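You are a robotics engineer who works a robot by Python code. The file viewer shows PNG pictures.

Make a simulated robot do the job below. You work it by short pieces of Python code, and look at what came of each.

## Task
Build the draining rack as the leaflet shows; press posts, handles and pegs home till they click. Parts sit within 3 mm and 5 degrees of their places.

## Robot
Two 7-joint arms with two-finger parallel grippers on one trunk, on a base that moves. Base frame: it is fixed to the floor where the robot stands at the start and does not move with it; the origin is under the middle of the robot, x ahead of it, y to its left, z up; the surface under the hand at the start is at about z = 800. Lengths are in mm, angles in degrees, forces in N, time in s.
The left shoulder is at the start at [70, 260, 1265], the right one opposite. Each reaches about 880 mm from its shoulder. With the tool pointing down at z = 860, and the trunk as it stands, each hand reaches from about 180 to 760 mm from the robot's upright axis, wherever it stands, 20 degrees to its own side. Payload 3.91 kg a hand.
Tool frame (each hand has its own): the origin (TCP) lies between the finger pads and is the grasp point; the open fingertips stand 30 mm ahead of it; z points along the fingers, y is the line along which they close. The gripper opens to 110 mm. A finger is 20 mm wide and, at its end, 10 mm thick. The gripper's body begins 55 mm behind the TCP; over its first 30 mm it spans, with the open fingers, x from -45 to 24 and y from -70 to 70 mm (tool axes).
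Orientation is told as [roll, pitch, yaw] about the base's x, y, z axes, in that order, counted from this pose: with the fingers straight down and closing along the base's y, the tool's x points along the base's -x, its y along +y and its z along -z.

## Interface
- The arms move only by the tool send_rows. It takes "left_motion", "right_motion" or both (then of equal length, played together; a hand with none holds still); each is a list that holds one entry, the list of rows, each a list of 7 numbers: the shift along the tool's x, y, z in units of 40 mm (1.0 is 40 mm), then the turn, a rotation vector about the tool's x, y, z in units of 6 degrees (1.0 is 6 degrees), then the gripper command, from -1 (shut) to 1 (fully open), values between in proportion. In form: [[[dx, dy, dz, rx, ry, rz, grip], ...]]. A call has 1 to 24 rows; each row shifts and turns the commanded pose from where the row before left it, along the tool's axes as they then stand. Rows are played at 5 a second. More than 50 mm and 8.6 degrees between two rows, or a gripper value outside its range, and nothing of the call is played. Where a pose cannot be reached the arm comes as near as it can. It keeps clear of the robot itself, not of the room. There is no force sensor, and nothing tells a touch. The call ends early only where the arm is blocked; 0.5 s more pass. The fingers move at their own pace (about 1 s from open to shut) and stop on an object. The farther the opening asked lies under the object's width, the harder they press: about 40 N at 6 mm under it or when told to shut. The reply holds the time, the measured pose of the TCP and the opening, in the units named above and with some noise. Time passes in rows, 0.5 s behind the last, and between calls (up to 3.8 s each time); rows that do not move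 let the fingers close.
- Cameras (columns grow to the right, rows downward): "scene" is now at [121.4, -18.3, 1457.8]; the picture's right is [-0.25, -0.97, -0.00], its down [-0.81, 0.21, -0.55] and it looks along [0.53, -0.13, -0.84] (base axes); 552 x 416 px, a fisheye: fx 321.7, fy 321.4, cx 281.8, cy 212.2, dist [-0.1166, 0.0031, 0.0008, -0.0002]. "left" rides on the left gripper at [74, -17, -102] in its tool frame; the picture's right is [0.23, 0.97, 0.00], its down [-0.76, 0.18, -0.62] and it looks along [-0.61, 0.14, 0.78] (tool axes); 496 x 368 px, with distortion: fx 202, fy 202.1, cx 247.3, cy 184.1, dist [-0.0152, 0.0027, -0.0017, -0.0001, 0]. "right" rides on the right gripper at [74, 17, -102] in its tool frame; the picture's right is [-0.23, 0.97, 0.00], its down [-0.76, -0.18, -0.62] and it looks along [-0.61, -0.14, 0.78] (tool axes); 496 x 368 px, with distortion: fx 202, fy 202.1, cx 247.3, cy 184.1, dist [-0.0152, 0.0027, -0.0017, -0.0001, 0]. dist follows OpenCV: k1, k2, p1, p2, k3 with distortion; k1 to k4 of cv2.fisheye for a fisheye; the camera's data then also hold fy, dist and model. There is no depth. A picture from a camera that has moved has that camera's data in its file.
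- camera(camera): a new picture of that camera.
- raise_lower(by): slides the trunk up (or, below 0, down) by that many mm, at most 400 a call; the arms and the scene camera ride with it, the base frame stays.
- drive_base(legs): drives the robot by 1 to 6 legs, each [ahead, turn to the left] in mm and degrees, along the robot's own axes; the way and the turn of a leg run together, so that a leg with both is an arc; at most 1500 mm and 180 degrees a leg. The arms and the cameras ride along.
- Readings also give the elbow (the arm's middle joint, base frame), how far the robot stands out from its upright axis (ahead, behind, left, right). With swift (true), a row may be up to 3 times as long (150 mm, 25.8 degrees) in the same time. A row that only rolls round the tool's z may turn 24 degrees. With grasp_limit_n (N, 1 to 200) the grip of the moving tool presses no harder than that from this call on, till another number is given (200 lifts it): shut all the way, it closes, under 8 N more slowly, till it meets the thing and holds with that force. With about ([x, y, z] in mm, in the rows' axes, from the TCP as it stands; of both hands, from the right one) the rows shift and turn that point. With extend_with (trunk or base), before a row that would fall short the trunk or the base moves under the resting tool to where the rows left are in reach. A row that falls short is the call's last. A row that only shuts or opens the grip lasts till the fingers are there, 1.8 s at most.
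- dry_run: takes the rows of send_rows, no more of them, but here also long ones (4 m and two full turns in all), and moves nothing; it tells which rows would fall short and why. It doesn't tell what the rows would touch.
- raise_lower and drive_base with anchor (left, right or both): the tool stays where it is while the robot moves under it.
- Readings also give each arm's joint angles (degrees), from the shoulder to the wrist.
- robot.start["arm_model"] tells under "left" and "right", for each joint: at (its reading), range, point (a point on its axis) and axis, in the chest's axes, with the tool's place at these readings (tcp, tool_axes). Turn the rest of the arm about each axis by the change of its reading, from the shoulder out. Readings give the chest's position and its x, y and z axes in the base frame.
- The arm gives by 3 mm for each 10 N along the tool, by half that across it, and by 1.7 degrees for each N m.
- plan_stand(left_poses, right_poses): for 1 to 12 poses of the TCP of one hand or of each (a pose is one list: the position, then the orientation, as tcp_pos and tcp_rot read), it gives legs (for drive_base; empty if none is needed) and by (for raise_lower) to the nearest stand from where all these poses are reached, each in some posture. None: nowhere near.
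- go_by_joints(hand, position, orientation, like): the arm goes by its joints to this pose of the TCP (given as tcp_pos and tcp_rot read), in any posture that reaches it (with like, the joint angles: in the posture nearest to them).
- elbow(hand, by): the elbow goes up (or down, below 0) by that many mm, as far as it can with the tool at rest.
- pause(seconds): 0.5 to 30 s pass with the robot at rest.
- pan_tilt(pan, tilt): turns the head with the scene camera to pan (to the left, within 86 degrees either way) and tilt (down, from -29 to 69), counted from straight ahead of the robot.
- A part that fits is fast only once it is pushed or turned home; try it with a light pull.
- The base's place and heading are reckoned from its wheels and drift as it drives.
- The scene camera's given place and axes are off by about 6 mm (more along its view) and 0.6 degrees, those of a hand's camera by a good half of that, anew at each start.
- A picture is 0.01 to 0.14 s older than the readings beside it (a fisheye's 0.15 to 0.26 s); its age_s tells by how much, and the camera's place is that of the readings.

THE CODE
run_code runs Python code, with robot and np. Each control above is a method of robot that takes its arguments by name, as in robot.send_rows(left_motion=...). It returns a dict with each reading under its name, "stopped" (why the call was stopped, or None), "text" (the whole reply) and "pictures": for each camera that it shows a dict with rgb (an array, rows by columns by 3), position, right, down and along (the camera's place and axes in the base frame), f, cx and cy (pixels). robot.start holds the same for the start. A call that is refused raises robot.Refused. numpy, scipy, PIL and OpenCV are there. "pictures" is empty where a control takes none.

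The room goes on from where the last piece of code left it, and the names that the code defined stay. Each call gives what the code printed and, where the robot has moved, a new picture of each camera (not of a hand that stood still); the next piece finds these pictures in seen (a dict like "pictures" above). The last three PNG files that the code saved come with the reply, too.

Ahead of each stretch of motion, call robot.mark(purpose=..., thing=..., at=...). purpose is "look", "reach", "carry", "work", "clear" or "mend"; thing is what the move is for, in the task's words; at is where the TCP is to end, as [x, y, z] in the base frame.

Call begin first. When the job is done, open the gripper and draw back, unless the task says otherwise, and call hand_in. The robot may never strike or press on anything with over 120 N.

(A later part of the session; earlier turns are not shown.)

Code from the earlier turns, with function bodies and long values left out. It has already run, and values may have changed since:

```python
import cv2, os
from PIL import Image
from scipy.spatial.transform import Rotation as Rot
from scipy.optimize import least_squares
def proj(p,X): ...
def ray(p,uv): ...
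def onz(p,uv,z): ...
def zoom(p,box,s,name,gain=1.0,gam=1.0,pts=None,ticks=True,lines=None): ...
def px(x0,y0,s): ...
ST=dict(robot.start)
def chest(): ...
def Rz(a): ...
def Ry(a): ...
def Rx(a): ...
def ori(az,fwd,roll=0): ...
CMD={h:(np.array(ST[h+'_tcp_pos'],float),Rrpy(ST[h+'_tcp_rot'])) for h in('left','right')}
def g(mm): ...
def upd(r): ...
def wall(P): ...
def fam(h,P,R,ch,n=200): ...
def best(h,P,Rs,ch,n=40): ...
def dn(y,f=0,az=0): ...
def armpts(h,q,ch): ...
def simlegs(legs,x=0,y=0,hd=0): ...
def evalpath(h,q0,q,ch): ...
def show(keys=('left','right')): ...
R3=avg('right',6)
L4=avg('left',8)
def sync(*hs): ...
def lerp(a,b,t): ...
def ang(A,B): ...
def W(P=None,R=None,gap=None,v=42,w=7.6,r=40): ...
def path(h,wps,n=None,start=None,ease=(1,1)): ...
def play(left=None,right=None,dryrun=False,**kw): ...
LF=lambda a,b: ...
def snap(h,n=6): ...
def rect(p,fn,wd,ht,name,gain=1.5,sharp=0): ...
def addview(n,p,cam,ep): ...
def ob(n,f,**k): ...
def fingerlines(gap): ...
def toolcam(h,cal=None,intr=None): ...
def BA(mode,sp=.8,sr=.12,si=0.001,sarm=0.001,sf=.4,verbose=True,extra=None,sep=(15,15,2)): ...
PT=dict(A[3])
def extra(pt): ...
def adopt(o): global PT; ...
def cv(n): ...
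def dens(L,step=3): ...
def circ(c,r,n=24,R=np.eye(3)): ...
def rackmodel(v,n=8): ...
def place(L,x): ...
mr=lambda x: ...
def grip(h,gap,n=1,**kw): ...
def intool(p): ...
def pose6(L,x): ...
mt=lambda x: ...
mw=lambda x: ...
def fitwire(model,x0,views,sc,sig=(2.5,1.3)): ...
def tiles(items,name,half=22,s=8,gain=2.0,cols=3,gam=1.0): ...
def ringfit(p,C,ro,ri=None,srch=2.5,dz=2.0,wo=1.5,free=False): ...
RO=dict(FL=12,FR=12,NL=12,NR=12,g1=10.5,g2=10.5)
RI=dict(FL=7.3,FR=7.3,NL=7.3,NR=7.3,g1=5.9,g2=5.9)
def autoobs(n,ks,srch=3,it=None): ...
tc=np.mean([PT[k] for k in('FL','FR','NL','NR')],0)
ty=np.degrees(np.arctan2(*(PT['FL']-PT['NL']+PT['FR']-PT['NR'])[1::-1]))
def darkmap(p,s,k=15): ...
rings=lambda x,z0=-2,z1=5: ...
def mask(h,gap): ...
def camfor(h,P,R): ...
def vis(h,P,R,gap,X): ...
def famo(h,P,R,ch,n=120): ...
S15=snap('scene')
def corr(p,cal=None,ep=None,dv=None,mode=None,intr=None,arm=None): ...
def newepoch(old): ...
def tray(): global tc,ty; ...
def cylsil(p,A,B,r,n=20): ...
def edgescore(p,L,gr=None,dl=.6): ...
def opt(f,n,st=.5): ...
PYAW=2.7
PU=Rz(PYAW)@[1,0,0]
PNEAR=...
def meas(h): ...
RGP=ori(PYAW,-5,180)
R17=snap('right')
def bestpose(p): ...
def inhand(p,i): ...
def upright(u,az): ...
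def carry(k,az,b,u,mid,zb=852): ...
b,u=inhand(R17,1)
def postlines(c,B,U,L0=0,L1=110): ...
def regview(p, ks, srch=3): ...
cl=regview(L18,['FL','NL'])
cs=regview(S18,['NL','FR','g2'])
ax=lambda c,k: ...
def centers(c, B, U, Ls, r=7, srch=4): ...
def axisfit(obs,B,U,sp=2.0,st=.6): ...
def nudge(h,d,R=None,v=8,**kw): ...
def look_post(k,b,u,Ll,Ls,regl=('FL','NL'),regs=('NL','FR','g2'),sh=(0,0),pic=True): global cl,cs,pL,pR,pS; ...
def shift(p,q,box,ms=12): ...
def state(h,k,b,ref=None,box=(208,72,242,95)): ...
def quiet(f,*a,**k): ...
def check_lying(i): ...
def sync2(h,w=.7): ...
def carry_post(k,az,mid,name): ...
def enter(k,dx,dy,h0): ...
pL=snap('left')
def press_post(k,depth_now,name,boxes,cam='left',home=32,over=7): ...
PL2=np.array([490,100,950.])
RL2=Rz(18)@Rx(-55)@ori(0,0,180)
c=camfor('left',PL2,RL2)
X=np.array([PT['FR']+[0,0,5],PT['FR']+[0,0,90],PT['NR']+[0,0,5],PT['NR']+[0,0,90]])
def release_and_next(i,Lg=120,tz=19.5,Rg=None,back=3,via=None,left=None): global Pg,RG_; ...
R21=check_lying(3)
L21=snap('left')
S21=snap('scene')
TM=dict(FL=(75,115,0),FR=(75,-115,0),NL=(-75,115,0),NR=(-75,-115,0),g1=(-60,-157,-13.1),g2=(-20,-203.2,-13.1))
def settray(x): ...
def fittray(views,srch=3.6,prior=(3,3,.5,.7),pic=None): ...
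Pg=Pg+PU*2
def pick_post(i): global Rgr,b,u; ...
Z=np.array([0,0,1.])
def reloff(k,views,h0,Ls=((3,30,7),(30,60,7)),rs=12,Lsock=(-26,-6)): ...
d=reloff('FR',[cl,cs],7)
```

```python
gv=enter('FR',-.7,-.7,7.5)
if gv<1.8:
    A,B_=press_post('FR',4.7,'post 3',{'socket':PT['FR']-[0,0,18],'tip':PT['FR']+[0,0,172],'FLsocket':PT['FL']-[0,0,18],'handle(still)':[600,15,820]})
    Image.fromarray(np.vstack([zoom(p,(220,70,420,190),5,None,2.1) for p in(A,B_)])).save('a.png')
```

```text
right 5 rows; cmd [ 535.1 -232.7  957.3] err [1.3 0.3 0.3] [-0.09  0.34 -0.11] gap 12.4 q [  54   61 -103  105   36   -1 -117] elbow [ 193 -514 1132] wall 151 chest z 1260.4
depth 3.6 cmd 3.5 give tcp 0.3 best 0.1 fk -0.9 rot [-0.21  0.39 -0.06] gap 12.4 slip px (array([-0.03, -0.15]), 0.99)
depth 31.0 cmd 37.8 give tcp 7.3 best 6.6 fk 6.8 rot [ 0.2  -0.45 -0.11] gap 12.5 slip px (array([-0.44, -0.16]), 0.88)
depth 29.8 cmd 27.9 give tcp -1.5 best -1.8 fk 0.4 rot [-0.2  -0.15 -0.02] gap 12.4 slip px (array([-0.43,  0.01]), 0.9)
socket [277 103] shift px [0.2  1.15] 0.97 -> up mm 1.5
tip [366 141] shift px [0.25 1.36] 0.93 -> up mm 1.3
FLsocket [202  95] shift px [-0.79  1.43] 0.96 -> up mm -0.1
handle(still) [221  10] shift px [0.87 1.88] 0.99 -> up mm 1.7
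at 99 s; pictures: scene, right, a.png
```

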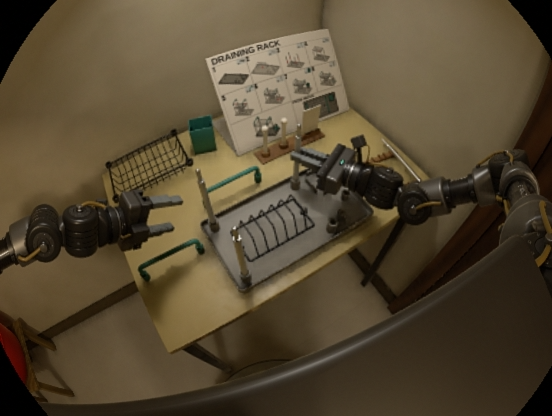

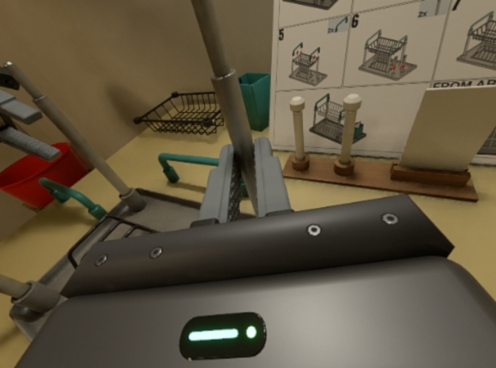

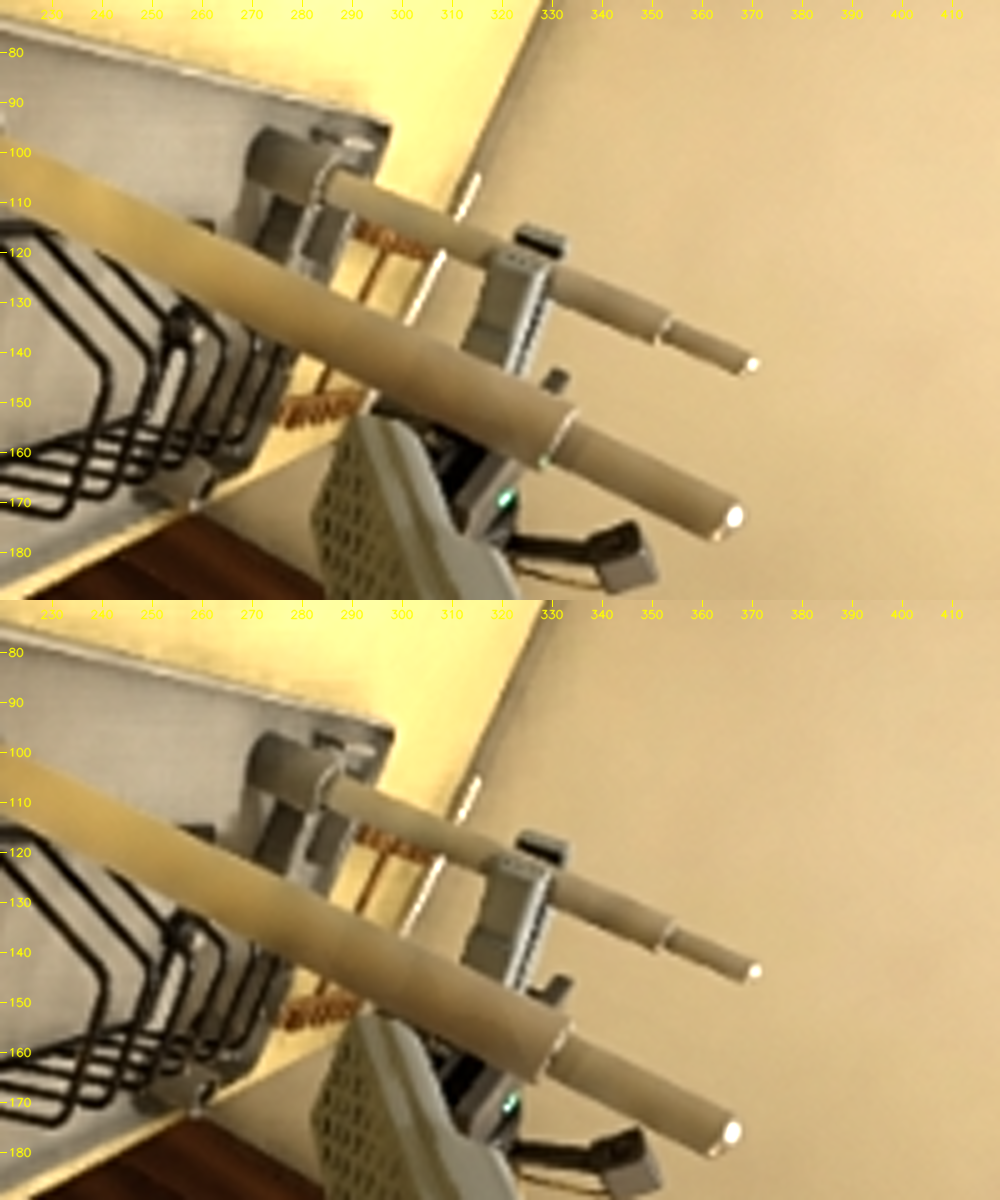

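```python
t=toolcam('right')
for z in(-55,-50): 
    d=ray(t,[(408,191),(87,238)]);print(t['position']+d*((z-t['position'][2])/d[:,2])[:,None])
def wall2(P): P=np.asarray(P);return (P[...,1]-(-615.3-12+0.177*(P[...,0]-403.6)))*0.985
TP=np.array([[0,25,30],[0,-25,30]]+[[x,y,z] for x in(-45,24) for y in(-70,70) for z in(-55,-85)]+[[92,35,-102],[92,0,-102]],float)
def toolwall(pr): return min(wall2(p+TP@r.T).min() for p,r,_ in pr)
R4g=Rz(PYAW)@Rx(-17)@ori(0,-3,180);P4=PNEAR[4]+PU*106-20*R4g[:,2]
print(P4,R4g[:,2],toolwall([(P4,R4g,0)]),'finger z',(P4+np.array([[x,y,30] for x in(-10,10) for y in(-22,22)])@R4g.T)[:,2])
P,R=CMD['right']
pr=path('right',[W(P-R[:,2]*50+[0,0,5],v=22,r=20),W([490,-400,985],lerp((P,R,0),(P,R4g,0),.65)[1],r=120,w=8),W(P4-R4g[:,2]*85,R4g,gap=26,w=8,r=30),W(P4-R4g[:,2]*45,v=22)])
print(toolwall(pr),min((p+TP@r.T)[:,2].min() for p,r,_ in pr));play(right=pr,dryrun=True)
```

```text
[[ 21.86  57.34 -55.  ]
 [ 24.16 -58.12 -55.  ]]
[[ 16.49  61.51 -50.  ]
 [ 19.03 -66.01 -50.  ]]
[ 510.15 -541.98  838.4 ] [-0.04 -0.29 -0.95] 11.184882939541087 finger z [803.82 816.68 802.82 815.68]
23.919166608029023 845.4155034555149
18 rows: every row is in reach
at 99 s; pictures: scene
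```

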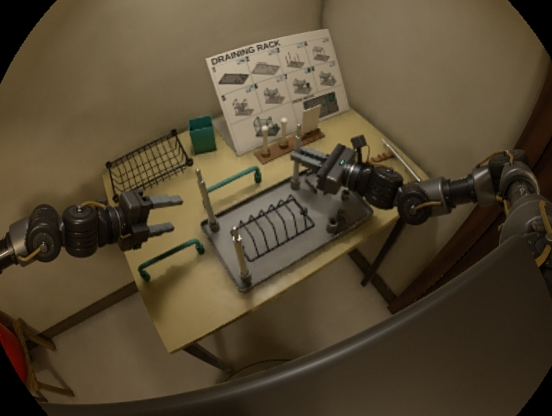

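```python
R4g=Rz(PYAW)@Rx(-12)@ori(0,-3,180)
TP[2:10,1]=np.sign(TP[2:10,1])*59;print(toolwall([(PNEAR[4]+PU*112-19*R4g[:,2],R4g,0)]))
release_and_next(4,Lg=112,tz=19.5,Rg=R4g,via=[490,-400,985],back=2.5);R22=check_lying(4);S22=snap('scene');L22=snap('left')
settray(fittray([(S22,['NR','g1','g2']),(R22,['NR','g1','g2']),(L22,['NR'])],pic='b.png'))
```

```text
13.20623263026389
right gap 33.6 tcp [534.7, -232.9, 931.3] [-0.9, 85.0, -145.9] err [-0.4 -0.2  0.9] None
17 rows: every row is in reach
right 17 rows; cmd [ 518.1 -534.   882.3] err [1.1 0.7 0.8] [-0.19  0.06 -0.07] gap 30.5 q [  84   46 -110   53  -72   -1  -85] elbow [ 309 -458 1227] wall 189 chest z 1266.6
tray moved [ 2.73  0.15 -0.17 -0.23] cost 12.3
tray [ 462.26 -118.84  839.87] 8.604750194869336
at 104 s; pictures: scene, right, a.png, b.png
```

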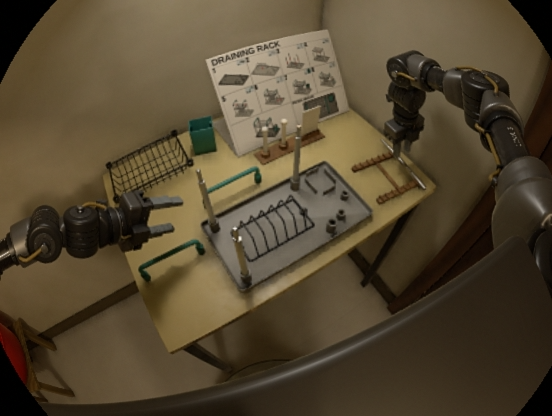

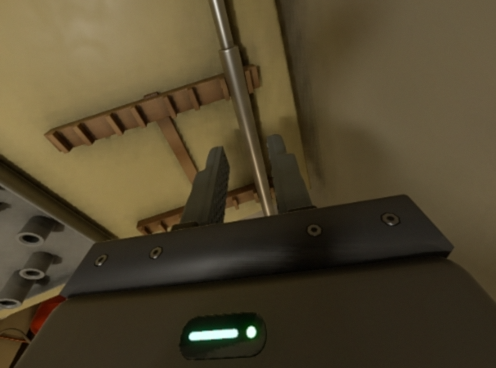

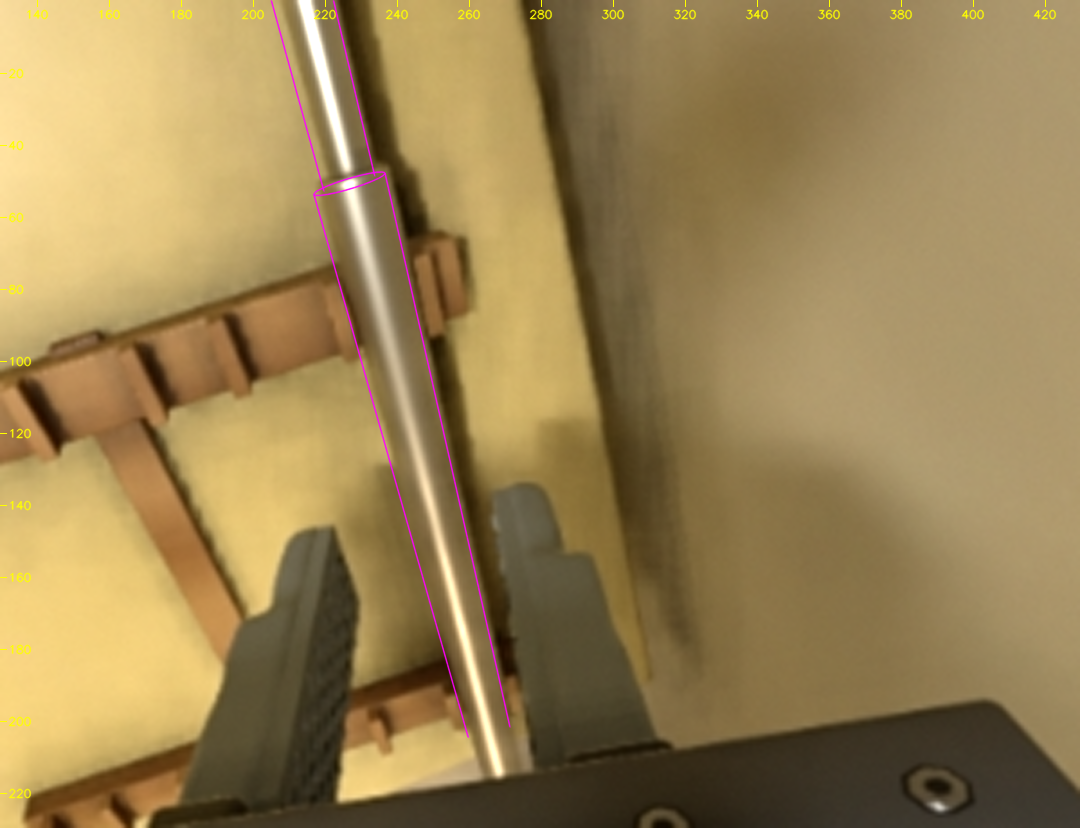

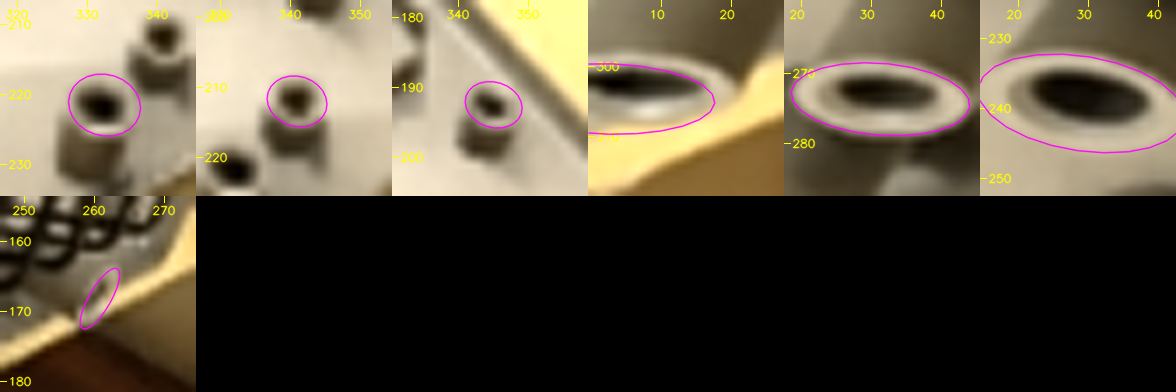

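```python
pick_post(4)
def upright(u,az):
    R=ori(az,85,180);w=R@u;ax_=np.cross(w,[0,0,1]);return Rot.from_rotvec(ax_/np.linalg.norm(ax_)*np.arcsin(np.linalg.norm(ax_))).as_matrix()@R
pr=carry('NR',38,b,u,[440,-400,1000],zb=849)
X=np.vstack([TP,[b+u*L for L in range(0,211,15)]]);print('wall',toolwall(pr),'FR post',min(np.linalg.norm((p+X@r.T)[:,:2]-PT['FR'][:2],axis=1).min() for p,r,_ in pr))
carry_post('NR',38,[440,-400,1000],'post 4 to the near-right socket')
B2,U2=look_post('NR',b,u,[(3,30,7),(30,55,7)],[(5,40,7),(40,80,7),(145,172,7)],regl=('NR',),regs=('g2','g1'),sh=(1.5,1.5))
d=reloff('NR',[cl,cs],8)
```

```text
right 5 rows; cmd [ 516.2 -543.5  838.3] err [-1.1  0.9  1.6] [-0.08 -0.04  0.03] gap 30.5 q [  78   44 -110   46  -66    1  -88] elbow [ 316 -448 1197] wall 198 chest z 1266.6
right gap 12.6 tcp [515.3, -542.5, 839.8] [12.1, -2.9, -177.9] err [-0.9  1.   1.5] None
in hand: bottom [-110.7     0.     26.53] axis [ 1.    0.   -0.05]
vs first grip [ -6.6  -27.29] 0.91 -> bottom x -111.12111118104723
bottom end path [[405, -553, 828], [405, -553, 847], [402, -548, 870], [395, -532, 877], [390, -515, 881], [385, -497, 885], [382, -479, 889], [380, -460, 892], [379, -440, 894], [379, -419, 895], [381, -398, 895], [383, -376, 894], [387, -353, 893], [390, -330, 891], [394, -306, 891], [398, -282, 891], [402, -256, 887], [404, -247, 870], [405, -245, 856], [405, -244, 849]]
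wall 13.305884884709776 FR post 123.95598774486083
bottom end path [[404, -553, 828], [404, -553, 848], [402, -548, 870], [395, -532, 878], [389, -515, 881], [385, -497, 885], [381, -479, 889], [379, -459, 892], [379, -440, 894], [379, -419, 895], [381, -398, 895], [383, -376, 894], [387, -353, 893], [390, -330, 891], [394, -306, 891], [398, -282, 891], [402, -256, 887], [404, -247, 870], [405, -245, 856], [405, -244, 849]]
20 rows: every row is in reach
right 20 rows; cmd [ 389.1 -256.5  960.9] err [ 1.9 -0.8  1.5] [ 0.03  0.09 -0.2 ] gap 12.6 q [  51   73 -122  120   53    8 -130] elbow [ 124 -552 1165] wall 125 chest z 1263.9
kin off [ 1.5 -1.1  9.6] tilt [0.11 0.03]
left dv [ 0.65 -0.16 -0.07  0.   -0.03  0.09] res [ 0.  -0.1]
scene dv [-0.31 -0.43 -0.27 -0.03  0.12 -0.17] res [ 0.7  0.8 -0.6 -0.7]
left (3, 30) side [ 0.96 -0.27 -0.  ] off -4.0 edges [-4. -4.]
left (30, 55) side [ 0.96 -0.27 -0.  ] off -4.0 edges [ 1.3 -4. ]
scene (5, 40) side [ 0.66  0.75 -0.  ] off -4.0 edges [-4. -4.]
scene (40, 80) side [ 0.66  0.75 -0.  ] off -3.7 edges [-4.  -2.8]
scene (145, 172) side [ 0.66  0.75 -0.  ] off -3.6 edges [-4.  -3.2]
SEEN off [-1.6 -0.8  9.6] tilt [ 0.44 -0.01]
left (-26, -6) side [ 0.96 -0.27  0.  ] off 1.4 edges [1.3 1.5]
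left (3, 30) side [ 0.96 -0.27  0.  ] off -3.4 edges [-5.4 -3.3]
left (30, 60) side [ 0.96 -0.27  0.  ] off -3.2 edges [ 4.4 -3.2]
scene (-26, -6) side [ 0.66  0.75 -0.  ] off -3.2 edges [-3.5 -2.8]
scene (3, 30) side [ 0.66  0.75 -0.  ] off -3.0 edges [-2.4 -4. ]
scene (30, 60) side [ 0.66  0.75 -0.  ] off -1.1 edges [-2.   0.3]
side offsets [-4.7  1.1] -> foot off [-3.6  4.7]
at 111 s; pictures: scene, right, a.png
```

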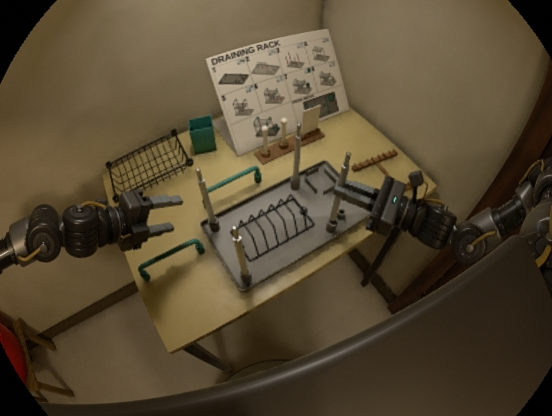

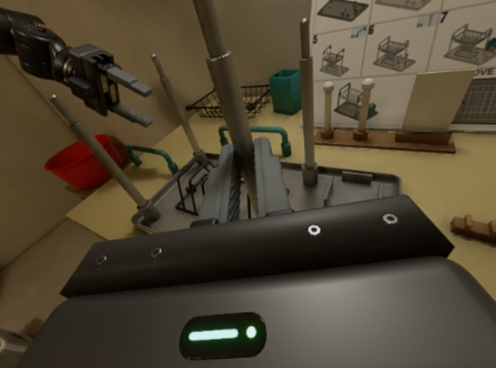

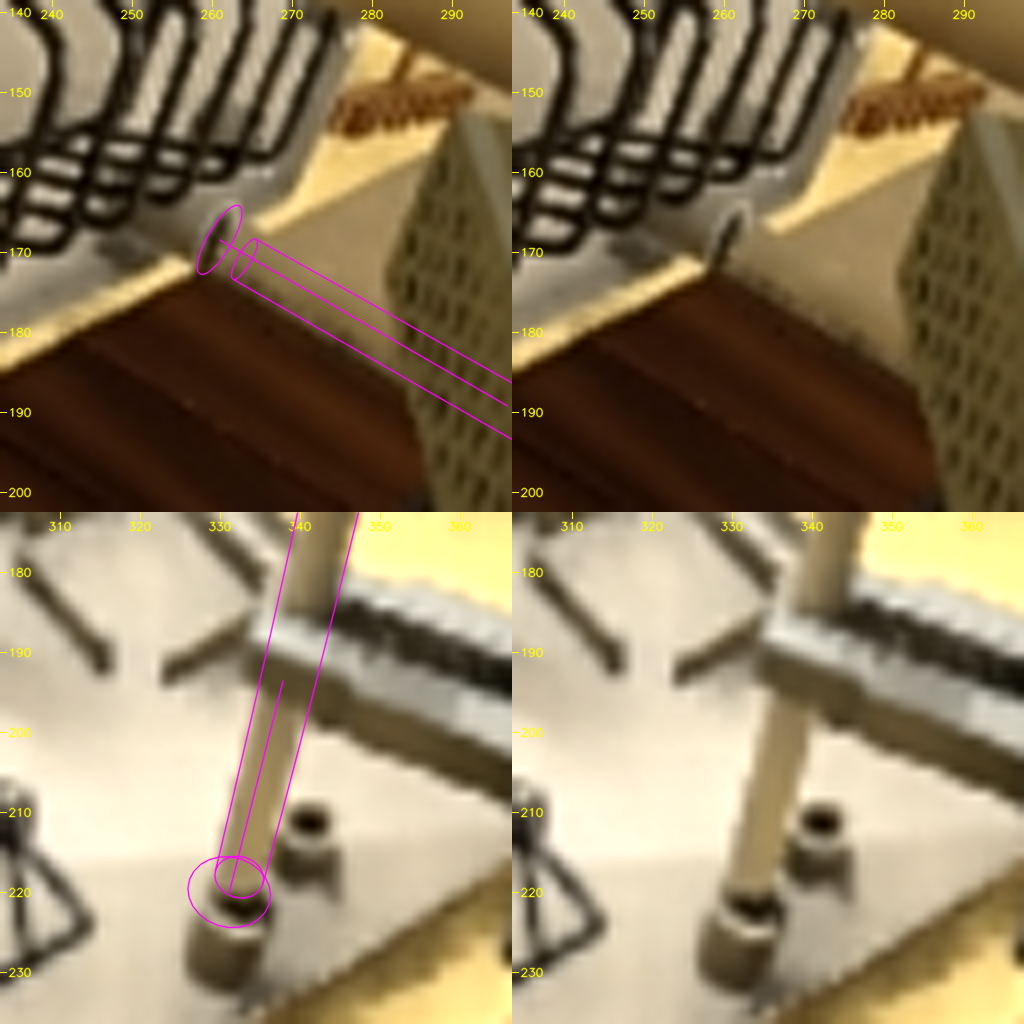

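```python
s,q=shift(L22,pL,(225,140,275,170),5);print(s,q)
Wp=cv2.warpAffine(L22['rgbf'],np.float32([[1,0,s[0]],[0,1,s[1]]]),(496,368),flags=cv2.INTER_CUBIC)
df=np.clip(128+(pL['rgbf']-Wp)*6,0,255)
axl=[proj(cl,[PT['NR']-Z*30,PT['NR']+Z*70])]+[proj(cl,l) for l in cylsil(cl,PT['NR']+Z*5,PT['NR']+Z*70,7)]+[proj(cl,l) for l in cylsil(cl,PT['NR']-Z*30,PT['NR'],12)]
Image.fromarray(np.hstack([zoom(df,(245,150,290,195),12,None,lines=axl),zoom(pL,(245,150,290,195),12,None,3,lines=axl)])).save('a.png')
# the right camera against the three standing posts
cr_=corr(pR);ls=[proj(cr_,l) for k in('FL','FR','NL') for l in cylsil(cr_,PT[k],PT[k]+Z*143,7)+cylsil(cr_,PT[k]+Z*143,PT[k]+Z*178,5)]
zoom(pR,(30,0,340,230),3.8,'b.png',2,lines=ls)
for k in('FL','FR','NL'): centers(cr_,PT[k],Z,[(15,70,7),(70,135,7),(148,172,5)],srch=5)
```

```text
[0.03 0.  ] 0.98
right (15, 70) side [-0.87  0.5   0.  ] off 1.9 edges [1.6 2.5]
right (70, 135) side [-0.87  0.5   0.  ] off 1.9 edges [-1.7  1.6]
right (148, 172) side [-0.87  0.5   0.  ] off 1.8 edges [1.3 3. ]
right (15, 70) side [-0.43  0.9   0.  ] off -0.1 edges [-0.5  0.4]
right (70, 135) side [-0.43  0.9   0.  ] off 0.2 edges [-0.2  0.4]
right (148, 172) side [-0.43  0.9   0.  ] off 0.1 edges [-1.  1.]
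right (15, 70) side [-0.99  0.15  0.  ] off 1.8 edges [1.9 1.6]
right (70, 135) side [-0.99  0.15  0.  ] off 1.4 edges [2.9 1. ]
right (148, 172) side [-0.99  0.15  0.  ] off 1.7 edges [1.6 2.6]
at 111 s; pictures: a.png, b.png
```

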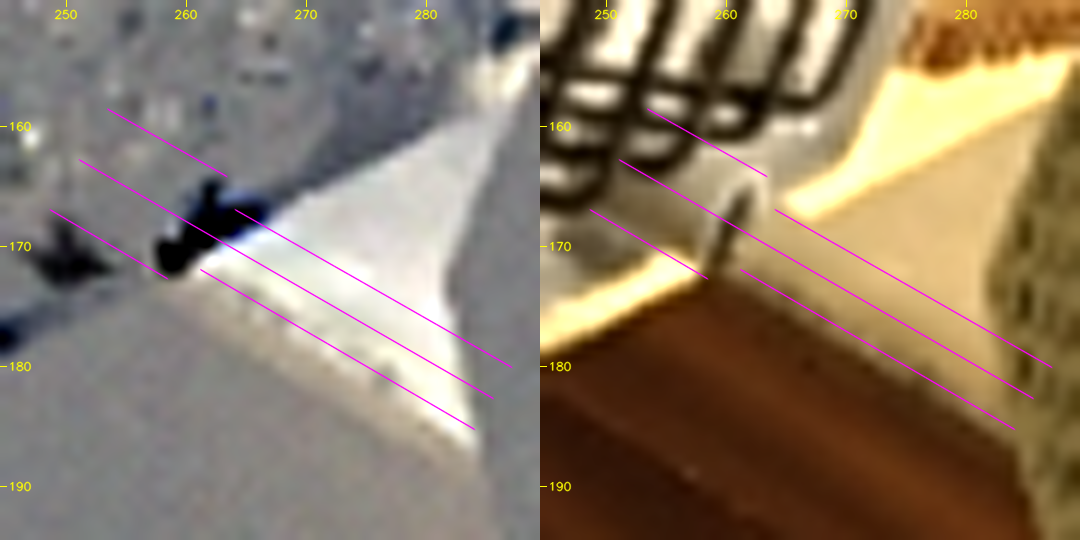

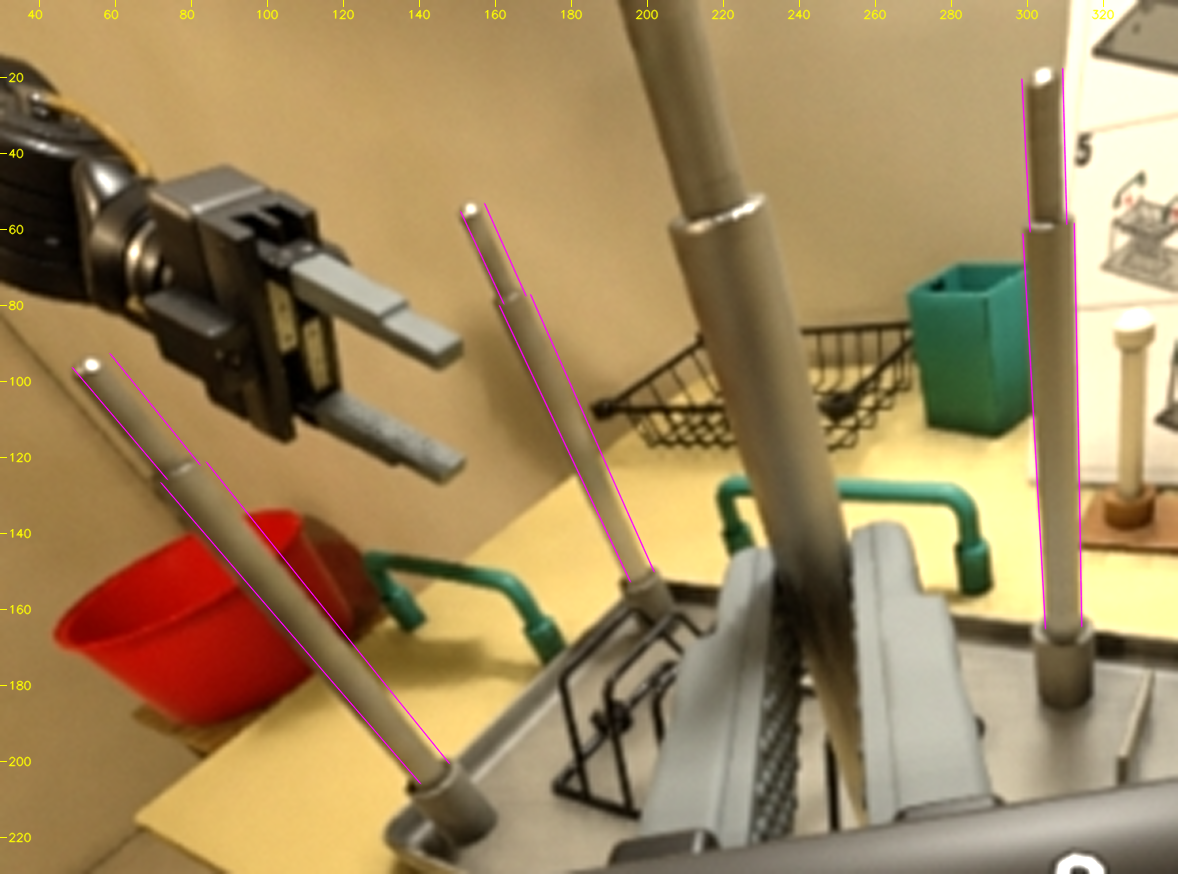

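```python
gv=enter('NR',-.9,-.4,9)
pS=snap('scene');pL=snap('left');tiles([(pL,(265,168)),(pS,(333,212))],'b.png',half=26,s=9,cols=2,gain=2.3)
if gv<2.3:
    A,B_=press_post('NR',4.5,'post 4',{'socket':PT['NR']-[0,0,18],'tip':PT['NR']+[0,0,172],'g1':PT['g1']-[0,0,8],'cradle(still)':[548,-420,810]},cam='scene')
    Image.fromarray(np.hstack([zoom(p,(300,140,390,250),6,None,1.8) for p in(A,B_)])).save('a.png')
```

```text
right 6 rows; cmd [ 388.2 -256.9  946.9] err [ 0.9 -0.9  2. ] [ 0.05  0.1  -0.2 ] gap 12.6 q [  50   71 -122  118   54    9 -129] elbow [ 128 -550 1158] wall 126 chest z 1263.8
depth 3.6 cmd 4.9 give tcp 2.0 best 1.3 fk 1.5 rot [-0.03  0.09 -0.13] gap 12.6 slip px (array([-0.43, -0.81]), 0.91)
depth 30.4 cmd 39.4 give tcp 9.6 best 8.6 fk 9.6 rot [ 0.44 -0.87 -0.33] gap 12.6 slip px (array([-0.07, -0.91]), 0.81)
depth 29.4 cmd 27.5 give tcp -2.0 best -1.9 fk -0.7 rot [ 0.09  0.18 -0.15] gap 12.6 slip px (array([-0.1 , -0.24]), 0.82)
socket [330 224] shift px [0.09 0.36] 0.97 -> up mm -1.4
tip [344 170] shift px [0.08 0.32] 0.96 -> up mm -0.8
g1 [340 212] shift px [-0.13  0.36] 0.96 -> up mm -1.6
cradle(still) [359 164] shift px [0.52 0.2 ] 0.98 -> up mm -0.2
at 115 s; pictures: scene, right, b.png, a.png
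```

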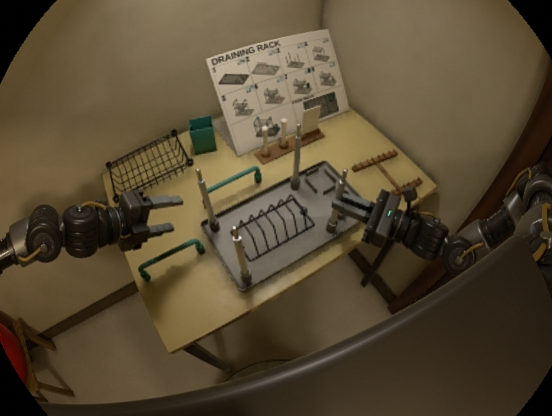

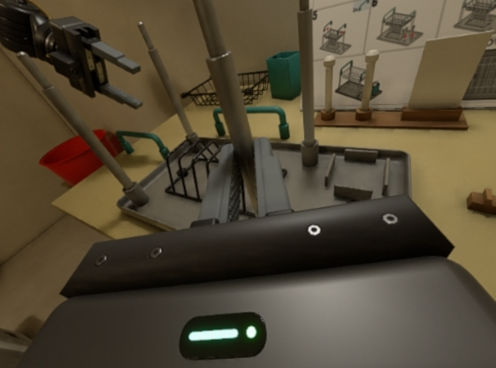

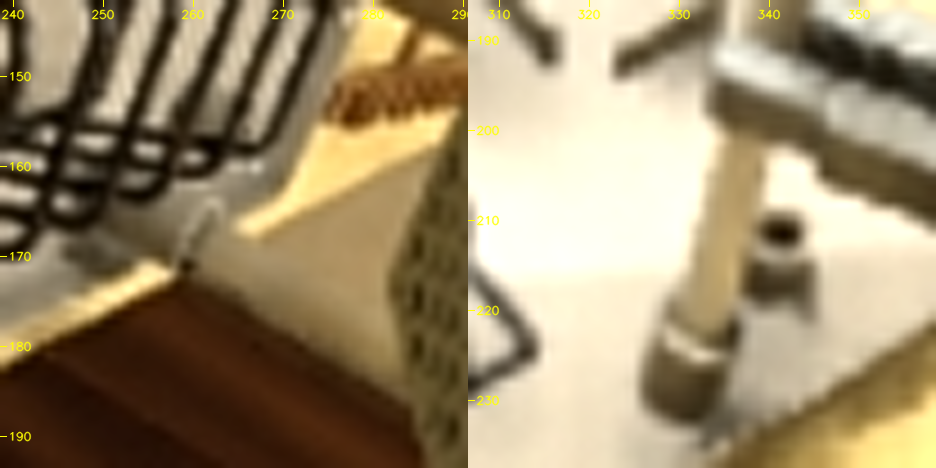

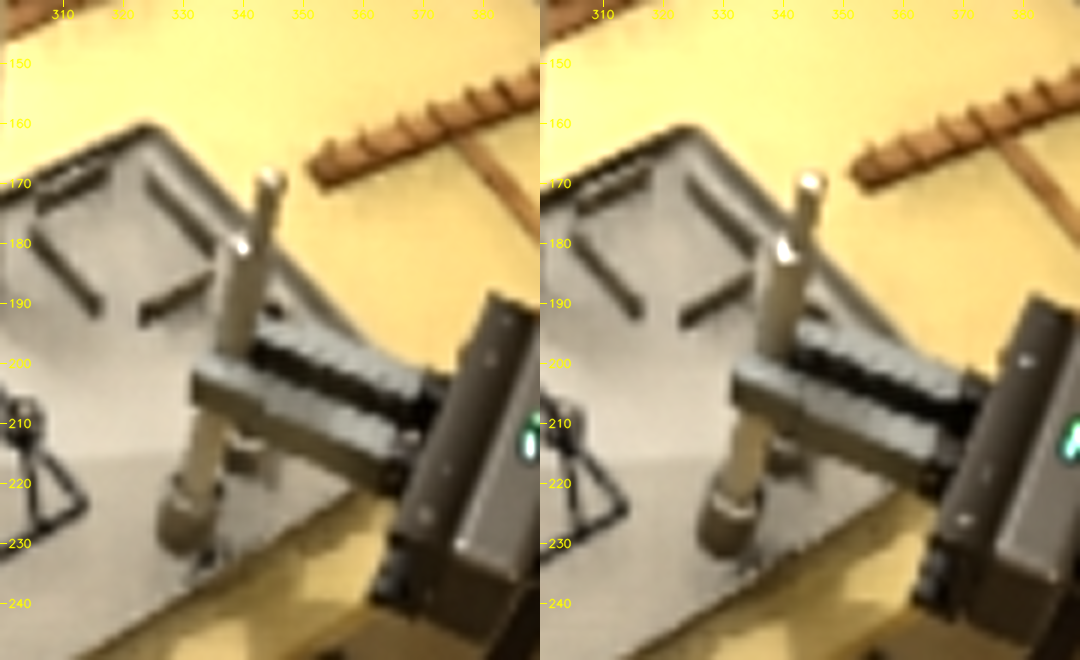

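```python
def basketmodel(v,n=8):
    sy,wf,dz,sx,lf=v;seg=lambda a,b,n=n:np.linspace(a,b,n);L=[]
    for s in(1,-1): L+=[seg([75*s,-100,0],[75*s,100,0],3*n),seg([-60,115*s,0],[60,115*s,0],2*n)]
    for i in range(10):
        y=(i-4.5)*sy;L+=[seg([-75,y,0],[-wf,y,-dz],5),seg([-wf,y,-dz],[wf,y,-dz]),seg([wf,y,-dz],[75,y,0],5)]
    for j in range(4):
        x=(j-1.5)*sx;L+=[seg([x,-115,0],[x,-lf,-dz]),seg([x,-lf,-dz],[x,lf,-dz],2*n),seg([x,lf,-dz],[x,115,0])]
    return L
bc=np.mean([PT[k] for k in('bNL','bNR','bFL','bFR')],0);by=np.degrees(np.arctan2(*(PT['bFL']-PT['bNL']+PT['bFR']-PT['bNR'])[1::-1]));print(bc,by)
f=px(0,0,4);c=cv('R3');fl=onz(c,[f(320,286),f(300,353),f(287,415),f(305,462),f(353,492),f(770,580),f(740,627),f(380,198)],802)
print((fl-bc)@Rz(by))
f=px(0,0,3);c=cv('L0');print((onz(c,[f(580,483),f(583,519),f(585,551),f(849,506),f(839,539),f(598,590),f(817,600),f(591,430),f(851,455)],802)-bc)@Rz(by))
mb=lambda x:place(basketmodel(x[4:]),x)
xb,fv=fitwire(mb,[*bc[:2],842,by,19.8,60,40,30,92],[cv(n) for n in('L0','R3','L4','R15')],np.array([1,1,1,.5,.2,1,1,.5,1]),sig=(1.5,.8));print(xb,fv)
zoom(R3,(20,0,240,200),5,'a.png',2,lines=[proj(cv('R3'),l) for l in mb(xb)])
zoom(L4,(300,100,470,210),6,'b.png',1.7,lines=[proj(cv('L4'),l) for l in mb(xb)])
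```

```text
[777.97 137.84 845.63] 7.399707771785314
[[ -15.58 -102.    -43.63]
 [  16.51 -102.49  -43.63]
 [  47.55 -101.16  -43.63]
 [  65.07  -90.36  -43.63]
 [  66.18  -70.02  -43.63]
 [ -16.71  100.01  -43.63]
 [  16.25  101.67  -43.63]
 [ -61.53  -91.72  -43.63]]
[[ -15.21 -101.84  -43.63]
 [  17.71 -101.51  -43.63]
 [  49.66 -101.74  -43.63]
 [ -15.15  102.08  -43.63]
 [  16.96  100.94  -43.63]
 [  91.53  -93.08  -43.63]
 [  84.46   95.55  -43.63]
 [ -59.89  -91.58  -43.63]
 [ -58.93   93.97  -43.63]]
[777.62 138.13 843.34   7.37  20.02  48.07  40.82  32.17 100.48] -303.77487
at 115 s; pictures: a.png, b.png
```

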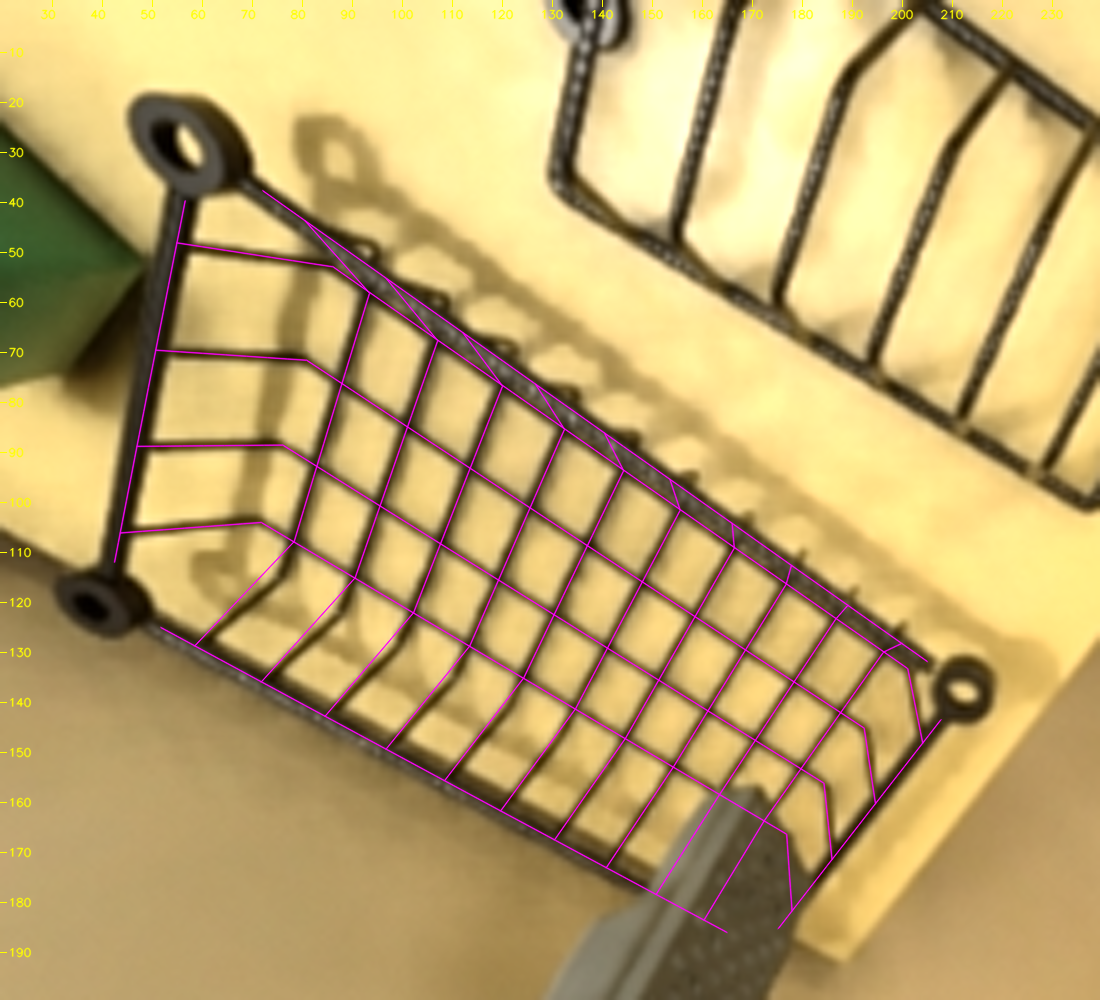

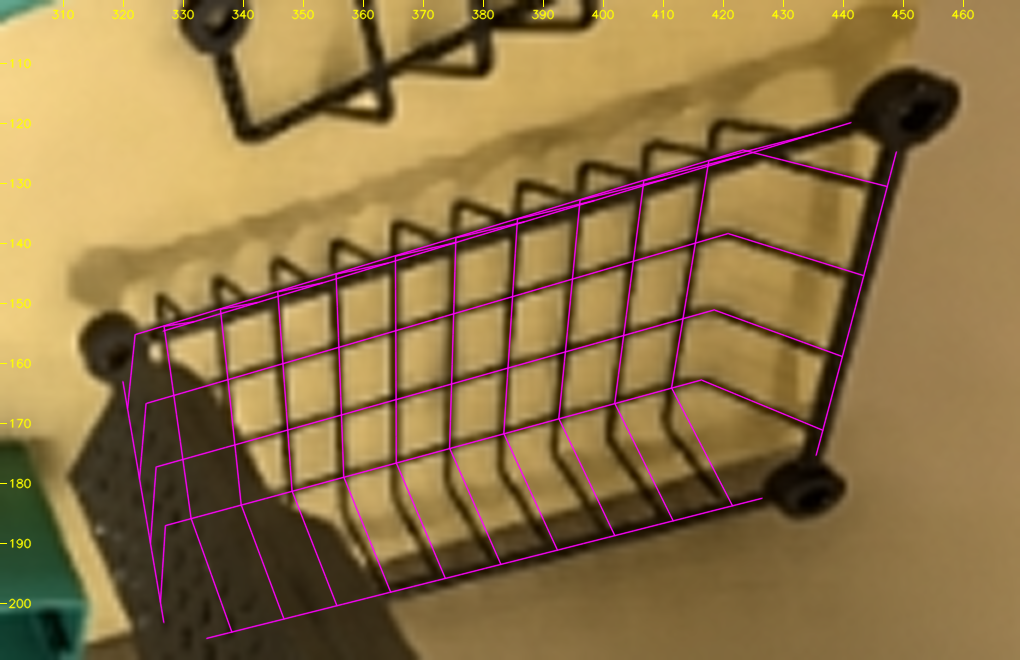

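```python
xb[5]=62;xb,fv=fitwire(mb,xb,[cv(n) for n in('L0','R3','L4','R15')],np.array([1,1,1,.5,.2,1,1,.5,1]),sig=(.8,));print(xb)
BK=np.array([20,62,41,32.2,101]);xb0=xb[:4].copy()
def bgrasp(f,sl=17,xo=0,tz=-1):
    Rl=Rx(-sl)@Ry(-f)@ori(0,0,180);return np.array([xo,115,0.])-tz*Rl[:,2],Rl     # TCP and tool axes in the basket's frame
def onb(x,gp): return np.array(x[:3])+Rz(x[3])@gp[0],Rz(x[3])@gp[1]
for f in(0,15,25,35):
    gp=bgrasp(f);print(f,famo('left',*onb(xb0,gp),chest()),'|',famo('left',*onb([*tc[:2],1085,ty],gp),chest()),'|',famo('left',*onb([*tc[:2],987,ty],gp),chest()))
for f in(25,32):
    gp=bgrasp(f);Pk,Rk=onb(xb0,gp)
    w=[W([600,200,960],Rk),W(Pk-Rk[:,2]*60,Rk),W(Pk),W(Pk+[-15,-5,110]),W(*onb([660,50,1090,ty],gp)),W(*onb([*tc[:2],1090,ty],gp)),W(*onb([*tc[:2],987,ty],gp))]
    play(left=path('left',w),dryrun=True)
P,R=CMD['right'];Pw=P-R[:,2]*105+[0,0,105];print(Pw,famo('right',Pw,R,chest()));play(right=path('right',[W(P-R[:,2]*50),W(Pw)]),dryrun=True)
print(vis('right',Pw,R,110,[PT[k]+Z*h for k in('NR','FR','FL','NL') for h in(143,178)]))
```

```text
[777.72 138.15 843.42   7.27  20.03  58.57  40.63  32.15 101.03]
0 none | m27 [ 110    4 -103  103  -57   11   24] w924/842 | m26 [  97    3 -105  101  -58   -1   19] w916/828
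15 none | m22 [ 114   -1 -105  111  -61   -5   36] w897/803 | m21 [  99   -2 -108  108  -63  -18   31] w887/787
25 m29 [  77   10 -118   31  -32   12  -40] w967/906 | m17 [ 117   -6 -108  115  -65  -14   45] w867/797 | m16 [ 101   -7 -111  111  -68  -27   42] w853/783
35 m41 [ 67  18 -86  44 -33 -16 -62] w1021/976 | m11 [ 118  -12 -109  117  -73  -21   56] w829/789 | m8 [ 103  -15 -116  112  -75  -34   56] w809/776
27 rows: every row is in reach
28 rows: every row is in reach
[ 305.55 -321.41 1034.92] none
6 rows: every row is in reach
[(255, 143, 63), (249, 117, 72), (294, 95, 38), (292, 73, 60), (195, 100, 62), (189, 83, 75), (145, 134, 29), (134, 116, 50)]
at 115 s; pictures: scene
```

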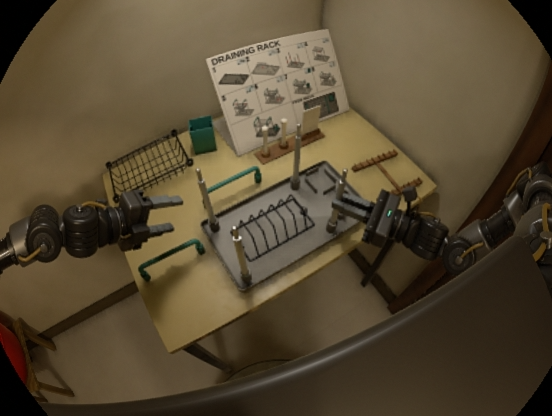

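```python
X=[PT[k]+Z*h for k in('NR','FR','FL','NL') for h in(143,178)]
for Pw,Rw in[([380,-320,1030],ori(50,72,180)),([420,-335,1030],ori(62,72,180)),([440,-335,1030],ori(70,72,180)),([400,-325,1020],ori(58,78,180))]:
    c=camfor('right',Pw,Rw);print(Pw,c['position'].round(),famo('right',Pw,Rw,chest()),vis('right',Pw,Rw,110,X))
    play(right=path('right',[W(P-R[:,2]*50),W(Pw,Rw)]),dryrun=True)
```

```text
[380, -320, 1030] [ 345. -389. 1131.] none [(224, 149, 50), (212, 123, 50), (297, 69, 61), (296, 39, 38), (184, 51, 49), (175, 29, 28), (120, 101, 71), (102, 80, 77)]
6 rows: every row is in reach
[420, -335, 1030] [ 400. -410. 1131.] m35 [  34   86  -60  109   -9   37 -120] w112/109 [(200, 154, 25), (185, 130, 29), (297, 80, 51), (296, 50, 48), (200, 45, 43), (192, 22, 21), (130, 88, 79), (114, 68, 65)]
7 rows: every row is in reach
[440, -335, 1030] [ 431. -412. 1131.] m44 [  42   79  -59  100  -24   45 -127] w114/110 [(193, 156, 18), (177, 131, 24), (302, 88, 41), (303, 57, 55), (216, 40, 39), (209, 17, 17), (142, 80, 77), (128, 59, 57)]
8 rows: every row is in reach
[400, -325, 1020] [ 370. -407. 1113.] m32 [  74   87 -114  112   12   34 -118] w111/110 [(214, 154, 38), (201, 125, 40), (305, 83, 45), (305, 53, 51), (205, 62, 60), (197, 41, 40), (136, 102, 63), (122, 81, 78)]
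6 rows: every row is in reach
at 115 s; pictures: scene
```

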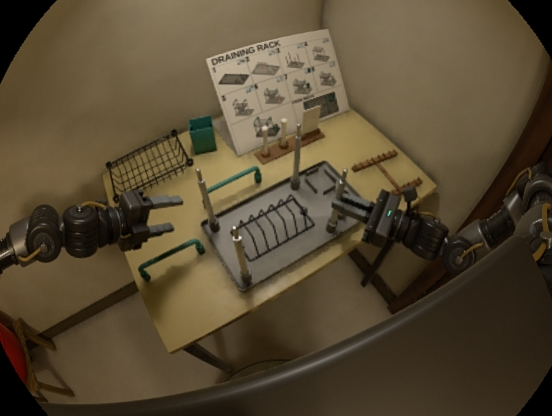

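```python
for Pw,Rw in[([510,-350,1050],Rx(48)@ori(0,0,180)),([500,-350,1050],Rz(-15)@Rx(52)@ori(0,0,180)),([480,-350,1040],Rz(-25)@Rx(58)@ori(0,0,180)),([480,-330,1020],ori(78,68,180))]:
    c=camfor('right',Pw,Rw);print(Pw,c['position'].round(),famo('right',Pw,Rw,chest()),vis('right',Pw,Rw,110,X))
    play(right=path('right',[W(P-R[:,2]*50),W(Pw,Rw)]),dryrun=True)
```

```text
[510, -350, 1050] [ 583. -438. 1106.] m30 [ 102   58 -117   76  -54   55  -61] w147/146 [(249, 184, 31), (230, 199, 20), (204, 72, 69), (176, 83, 70), (151, 95, 63), (134, 102, 64), (187, 162, 10), (174, 169, 0)]
14 rows: every row is in reach
[500, -350, 1050] [ 547. -458. 1100.] m40 [  95   69 -105   89  -44   43  -42] w121/121 [(269, 198, 15), (250, 213, 3), (216, 93, 77), (191, 104, 56), (182, 130, 28), (168, 137, 18), (216, 188, 32), (203, 196, 25)]
14 rows: every row is in reach
[480, -350, 1040] [ 506. -468. 1080.] m46 [ 69  77 -78  98 -38  34 -35] w112/111 [(277, 203, 9), (255, 217, 0), (220, 96, 76), (194, 107, 54), (202, 143, 32), (188, 150, 16), (234, 200, 18), (221, 208, 12)]
14 rows: every row is in reach
[480, -330, 1020] [ 483. -400. 1126.] m43 [  81   71 -104   89  -21   54 -129] w118/118 [(162, 153, 4), (139, 130, 35), (290, 87, 47), (288, 54, 52), (215, 18, 18), (207, -8, -1), (133, 59, 57), (117, 35, 34)]
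9 rows: every row is in reach
at 115 s; pictures: scene
```

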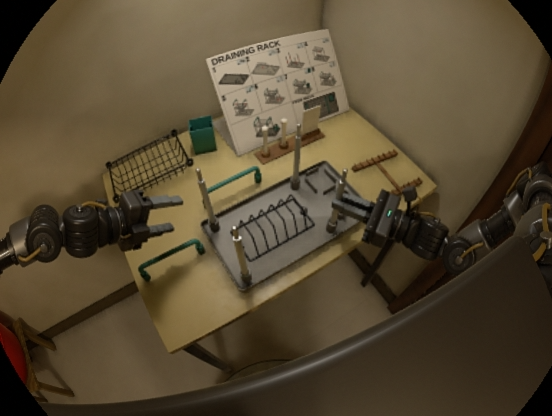

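```python
Pw,Rw=np.array([478,-335,1015.]),ori(78,72,180);print(vis('right',Pw,Rw,34,X))
robot.mark(purpose='clear',thing='post 4',at=Pw.tolist())
quiet(nudge,'right',[0,0,-3],v=6);grip('right',34);sync2('right',.5);sync2('left',.7);P,R=CMD['right']
GPB=bgrasp(26);Pk,Rk=onb(xb0,GPB);print(Pk)
pr=path('right',[W(P-R[:,2]*55+[0,0,8],v=20,r=25),W(Pw,Rw,v=25,w=6)])
pl=path('left',[W([610,215,965],lerp((0,CMD['left'][1],0),(0,Rk,0),.7)[1],r=80,v=36),W(Pk-Rk[:,2]*75,Rk,gap=28,v=30)])
assert play(right=pr,left=pl,dryrun=True)
robot.mark(purpose='reach',thing='basket',at=Pk.round().tolist())
play(right=pr,left=pl,grasp_limit_n=200)
L23=snap('left');R23=snap('right');S23=snap('scene')
mb=lambda x:place(basketmodel(BK),x)
zoom(L23,(100,0,496,260),3,'a.png',2,lines=[proj(corr(L23),l) for l in mb(xb0)])
c=corr(R23);zoom(R23,(60,0,400,240),3.4,'b.png',2,lines=[proj(c,l) for k in('FL','FR','NL','NR') for l in cylsil(c,PT[k]+Z*90,PT[k]+Z*143,7)+cylsil(c,PT[k]+Z*143,PT[k]+Z*178,5)])
```

```text
[(163, 151, 35), (141, 125, 67), (290, 89, 43), (288, 55, 53), (219, 30, 29), (212, 5, 5), (140, 67, 64), (125, 44, 42)]
right gap 34.4 tcp [389.1, -256.1, 922.1] [-0.2, 87.4, -142.3] err [0.9 0.8 0.8] None
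[763.63 252.02 842.56]
11 rows: every row is in reach
left 11 rows; cmd [728.5 267.4 907. ] err [-1.8  0.8 -2. ] [0.05 0.1  0.15] gap 27.6 q [  86   24 -115   63  -36   -3  -33] elbow [ 423  439 1231] wall 1058 chest z 1265.5
right 11 rows; cmd [ 478. -335. 1015.] err [1.5 0.1 0.2] [ 0.05  0.21 -0.13] gap 34.4 q [  83   70 -113   87   -8   58 -123] elbow [ 176 -550 1235] wall 118 chest z 1265.5
at 119 s; pictures: scene, right, left, a.png, b.png
```

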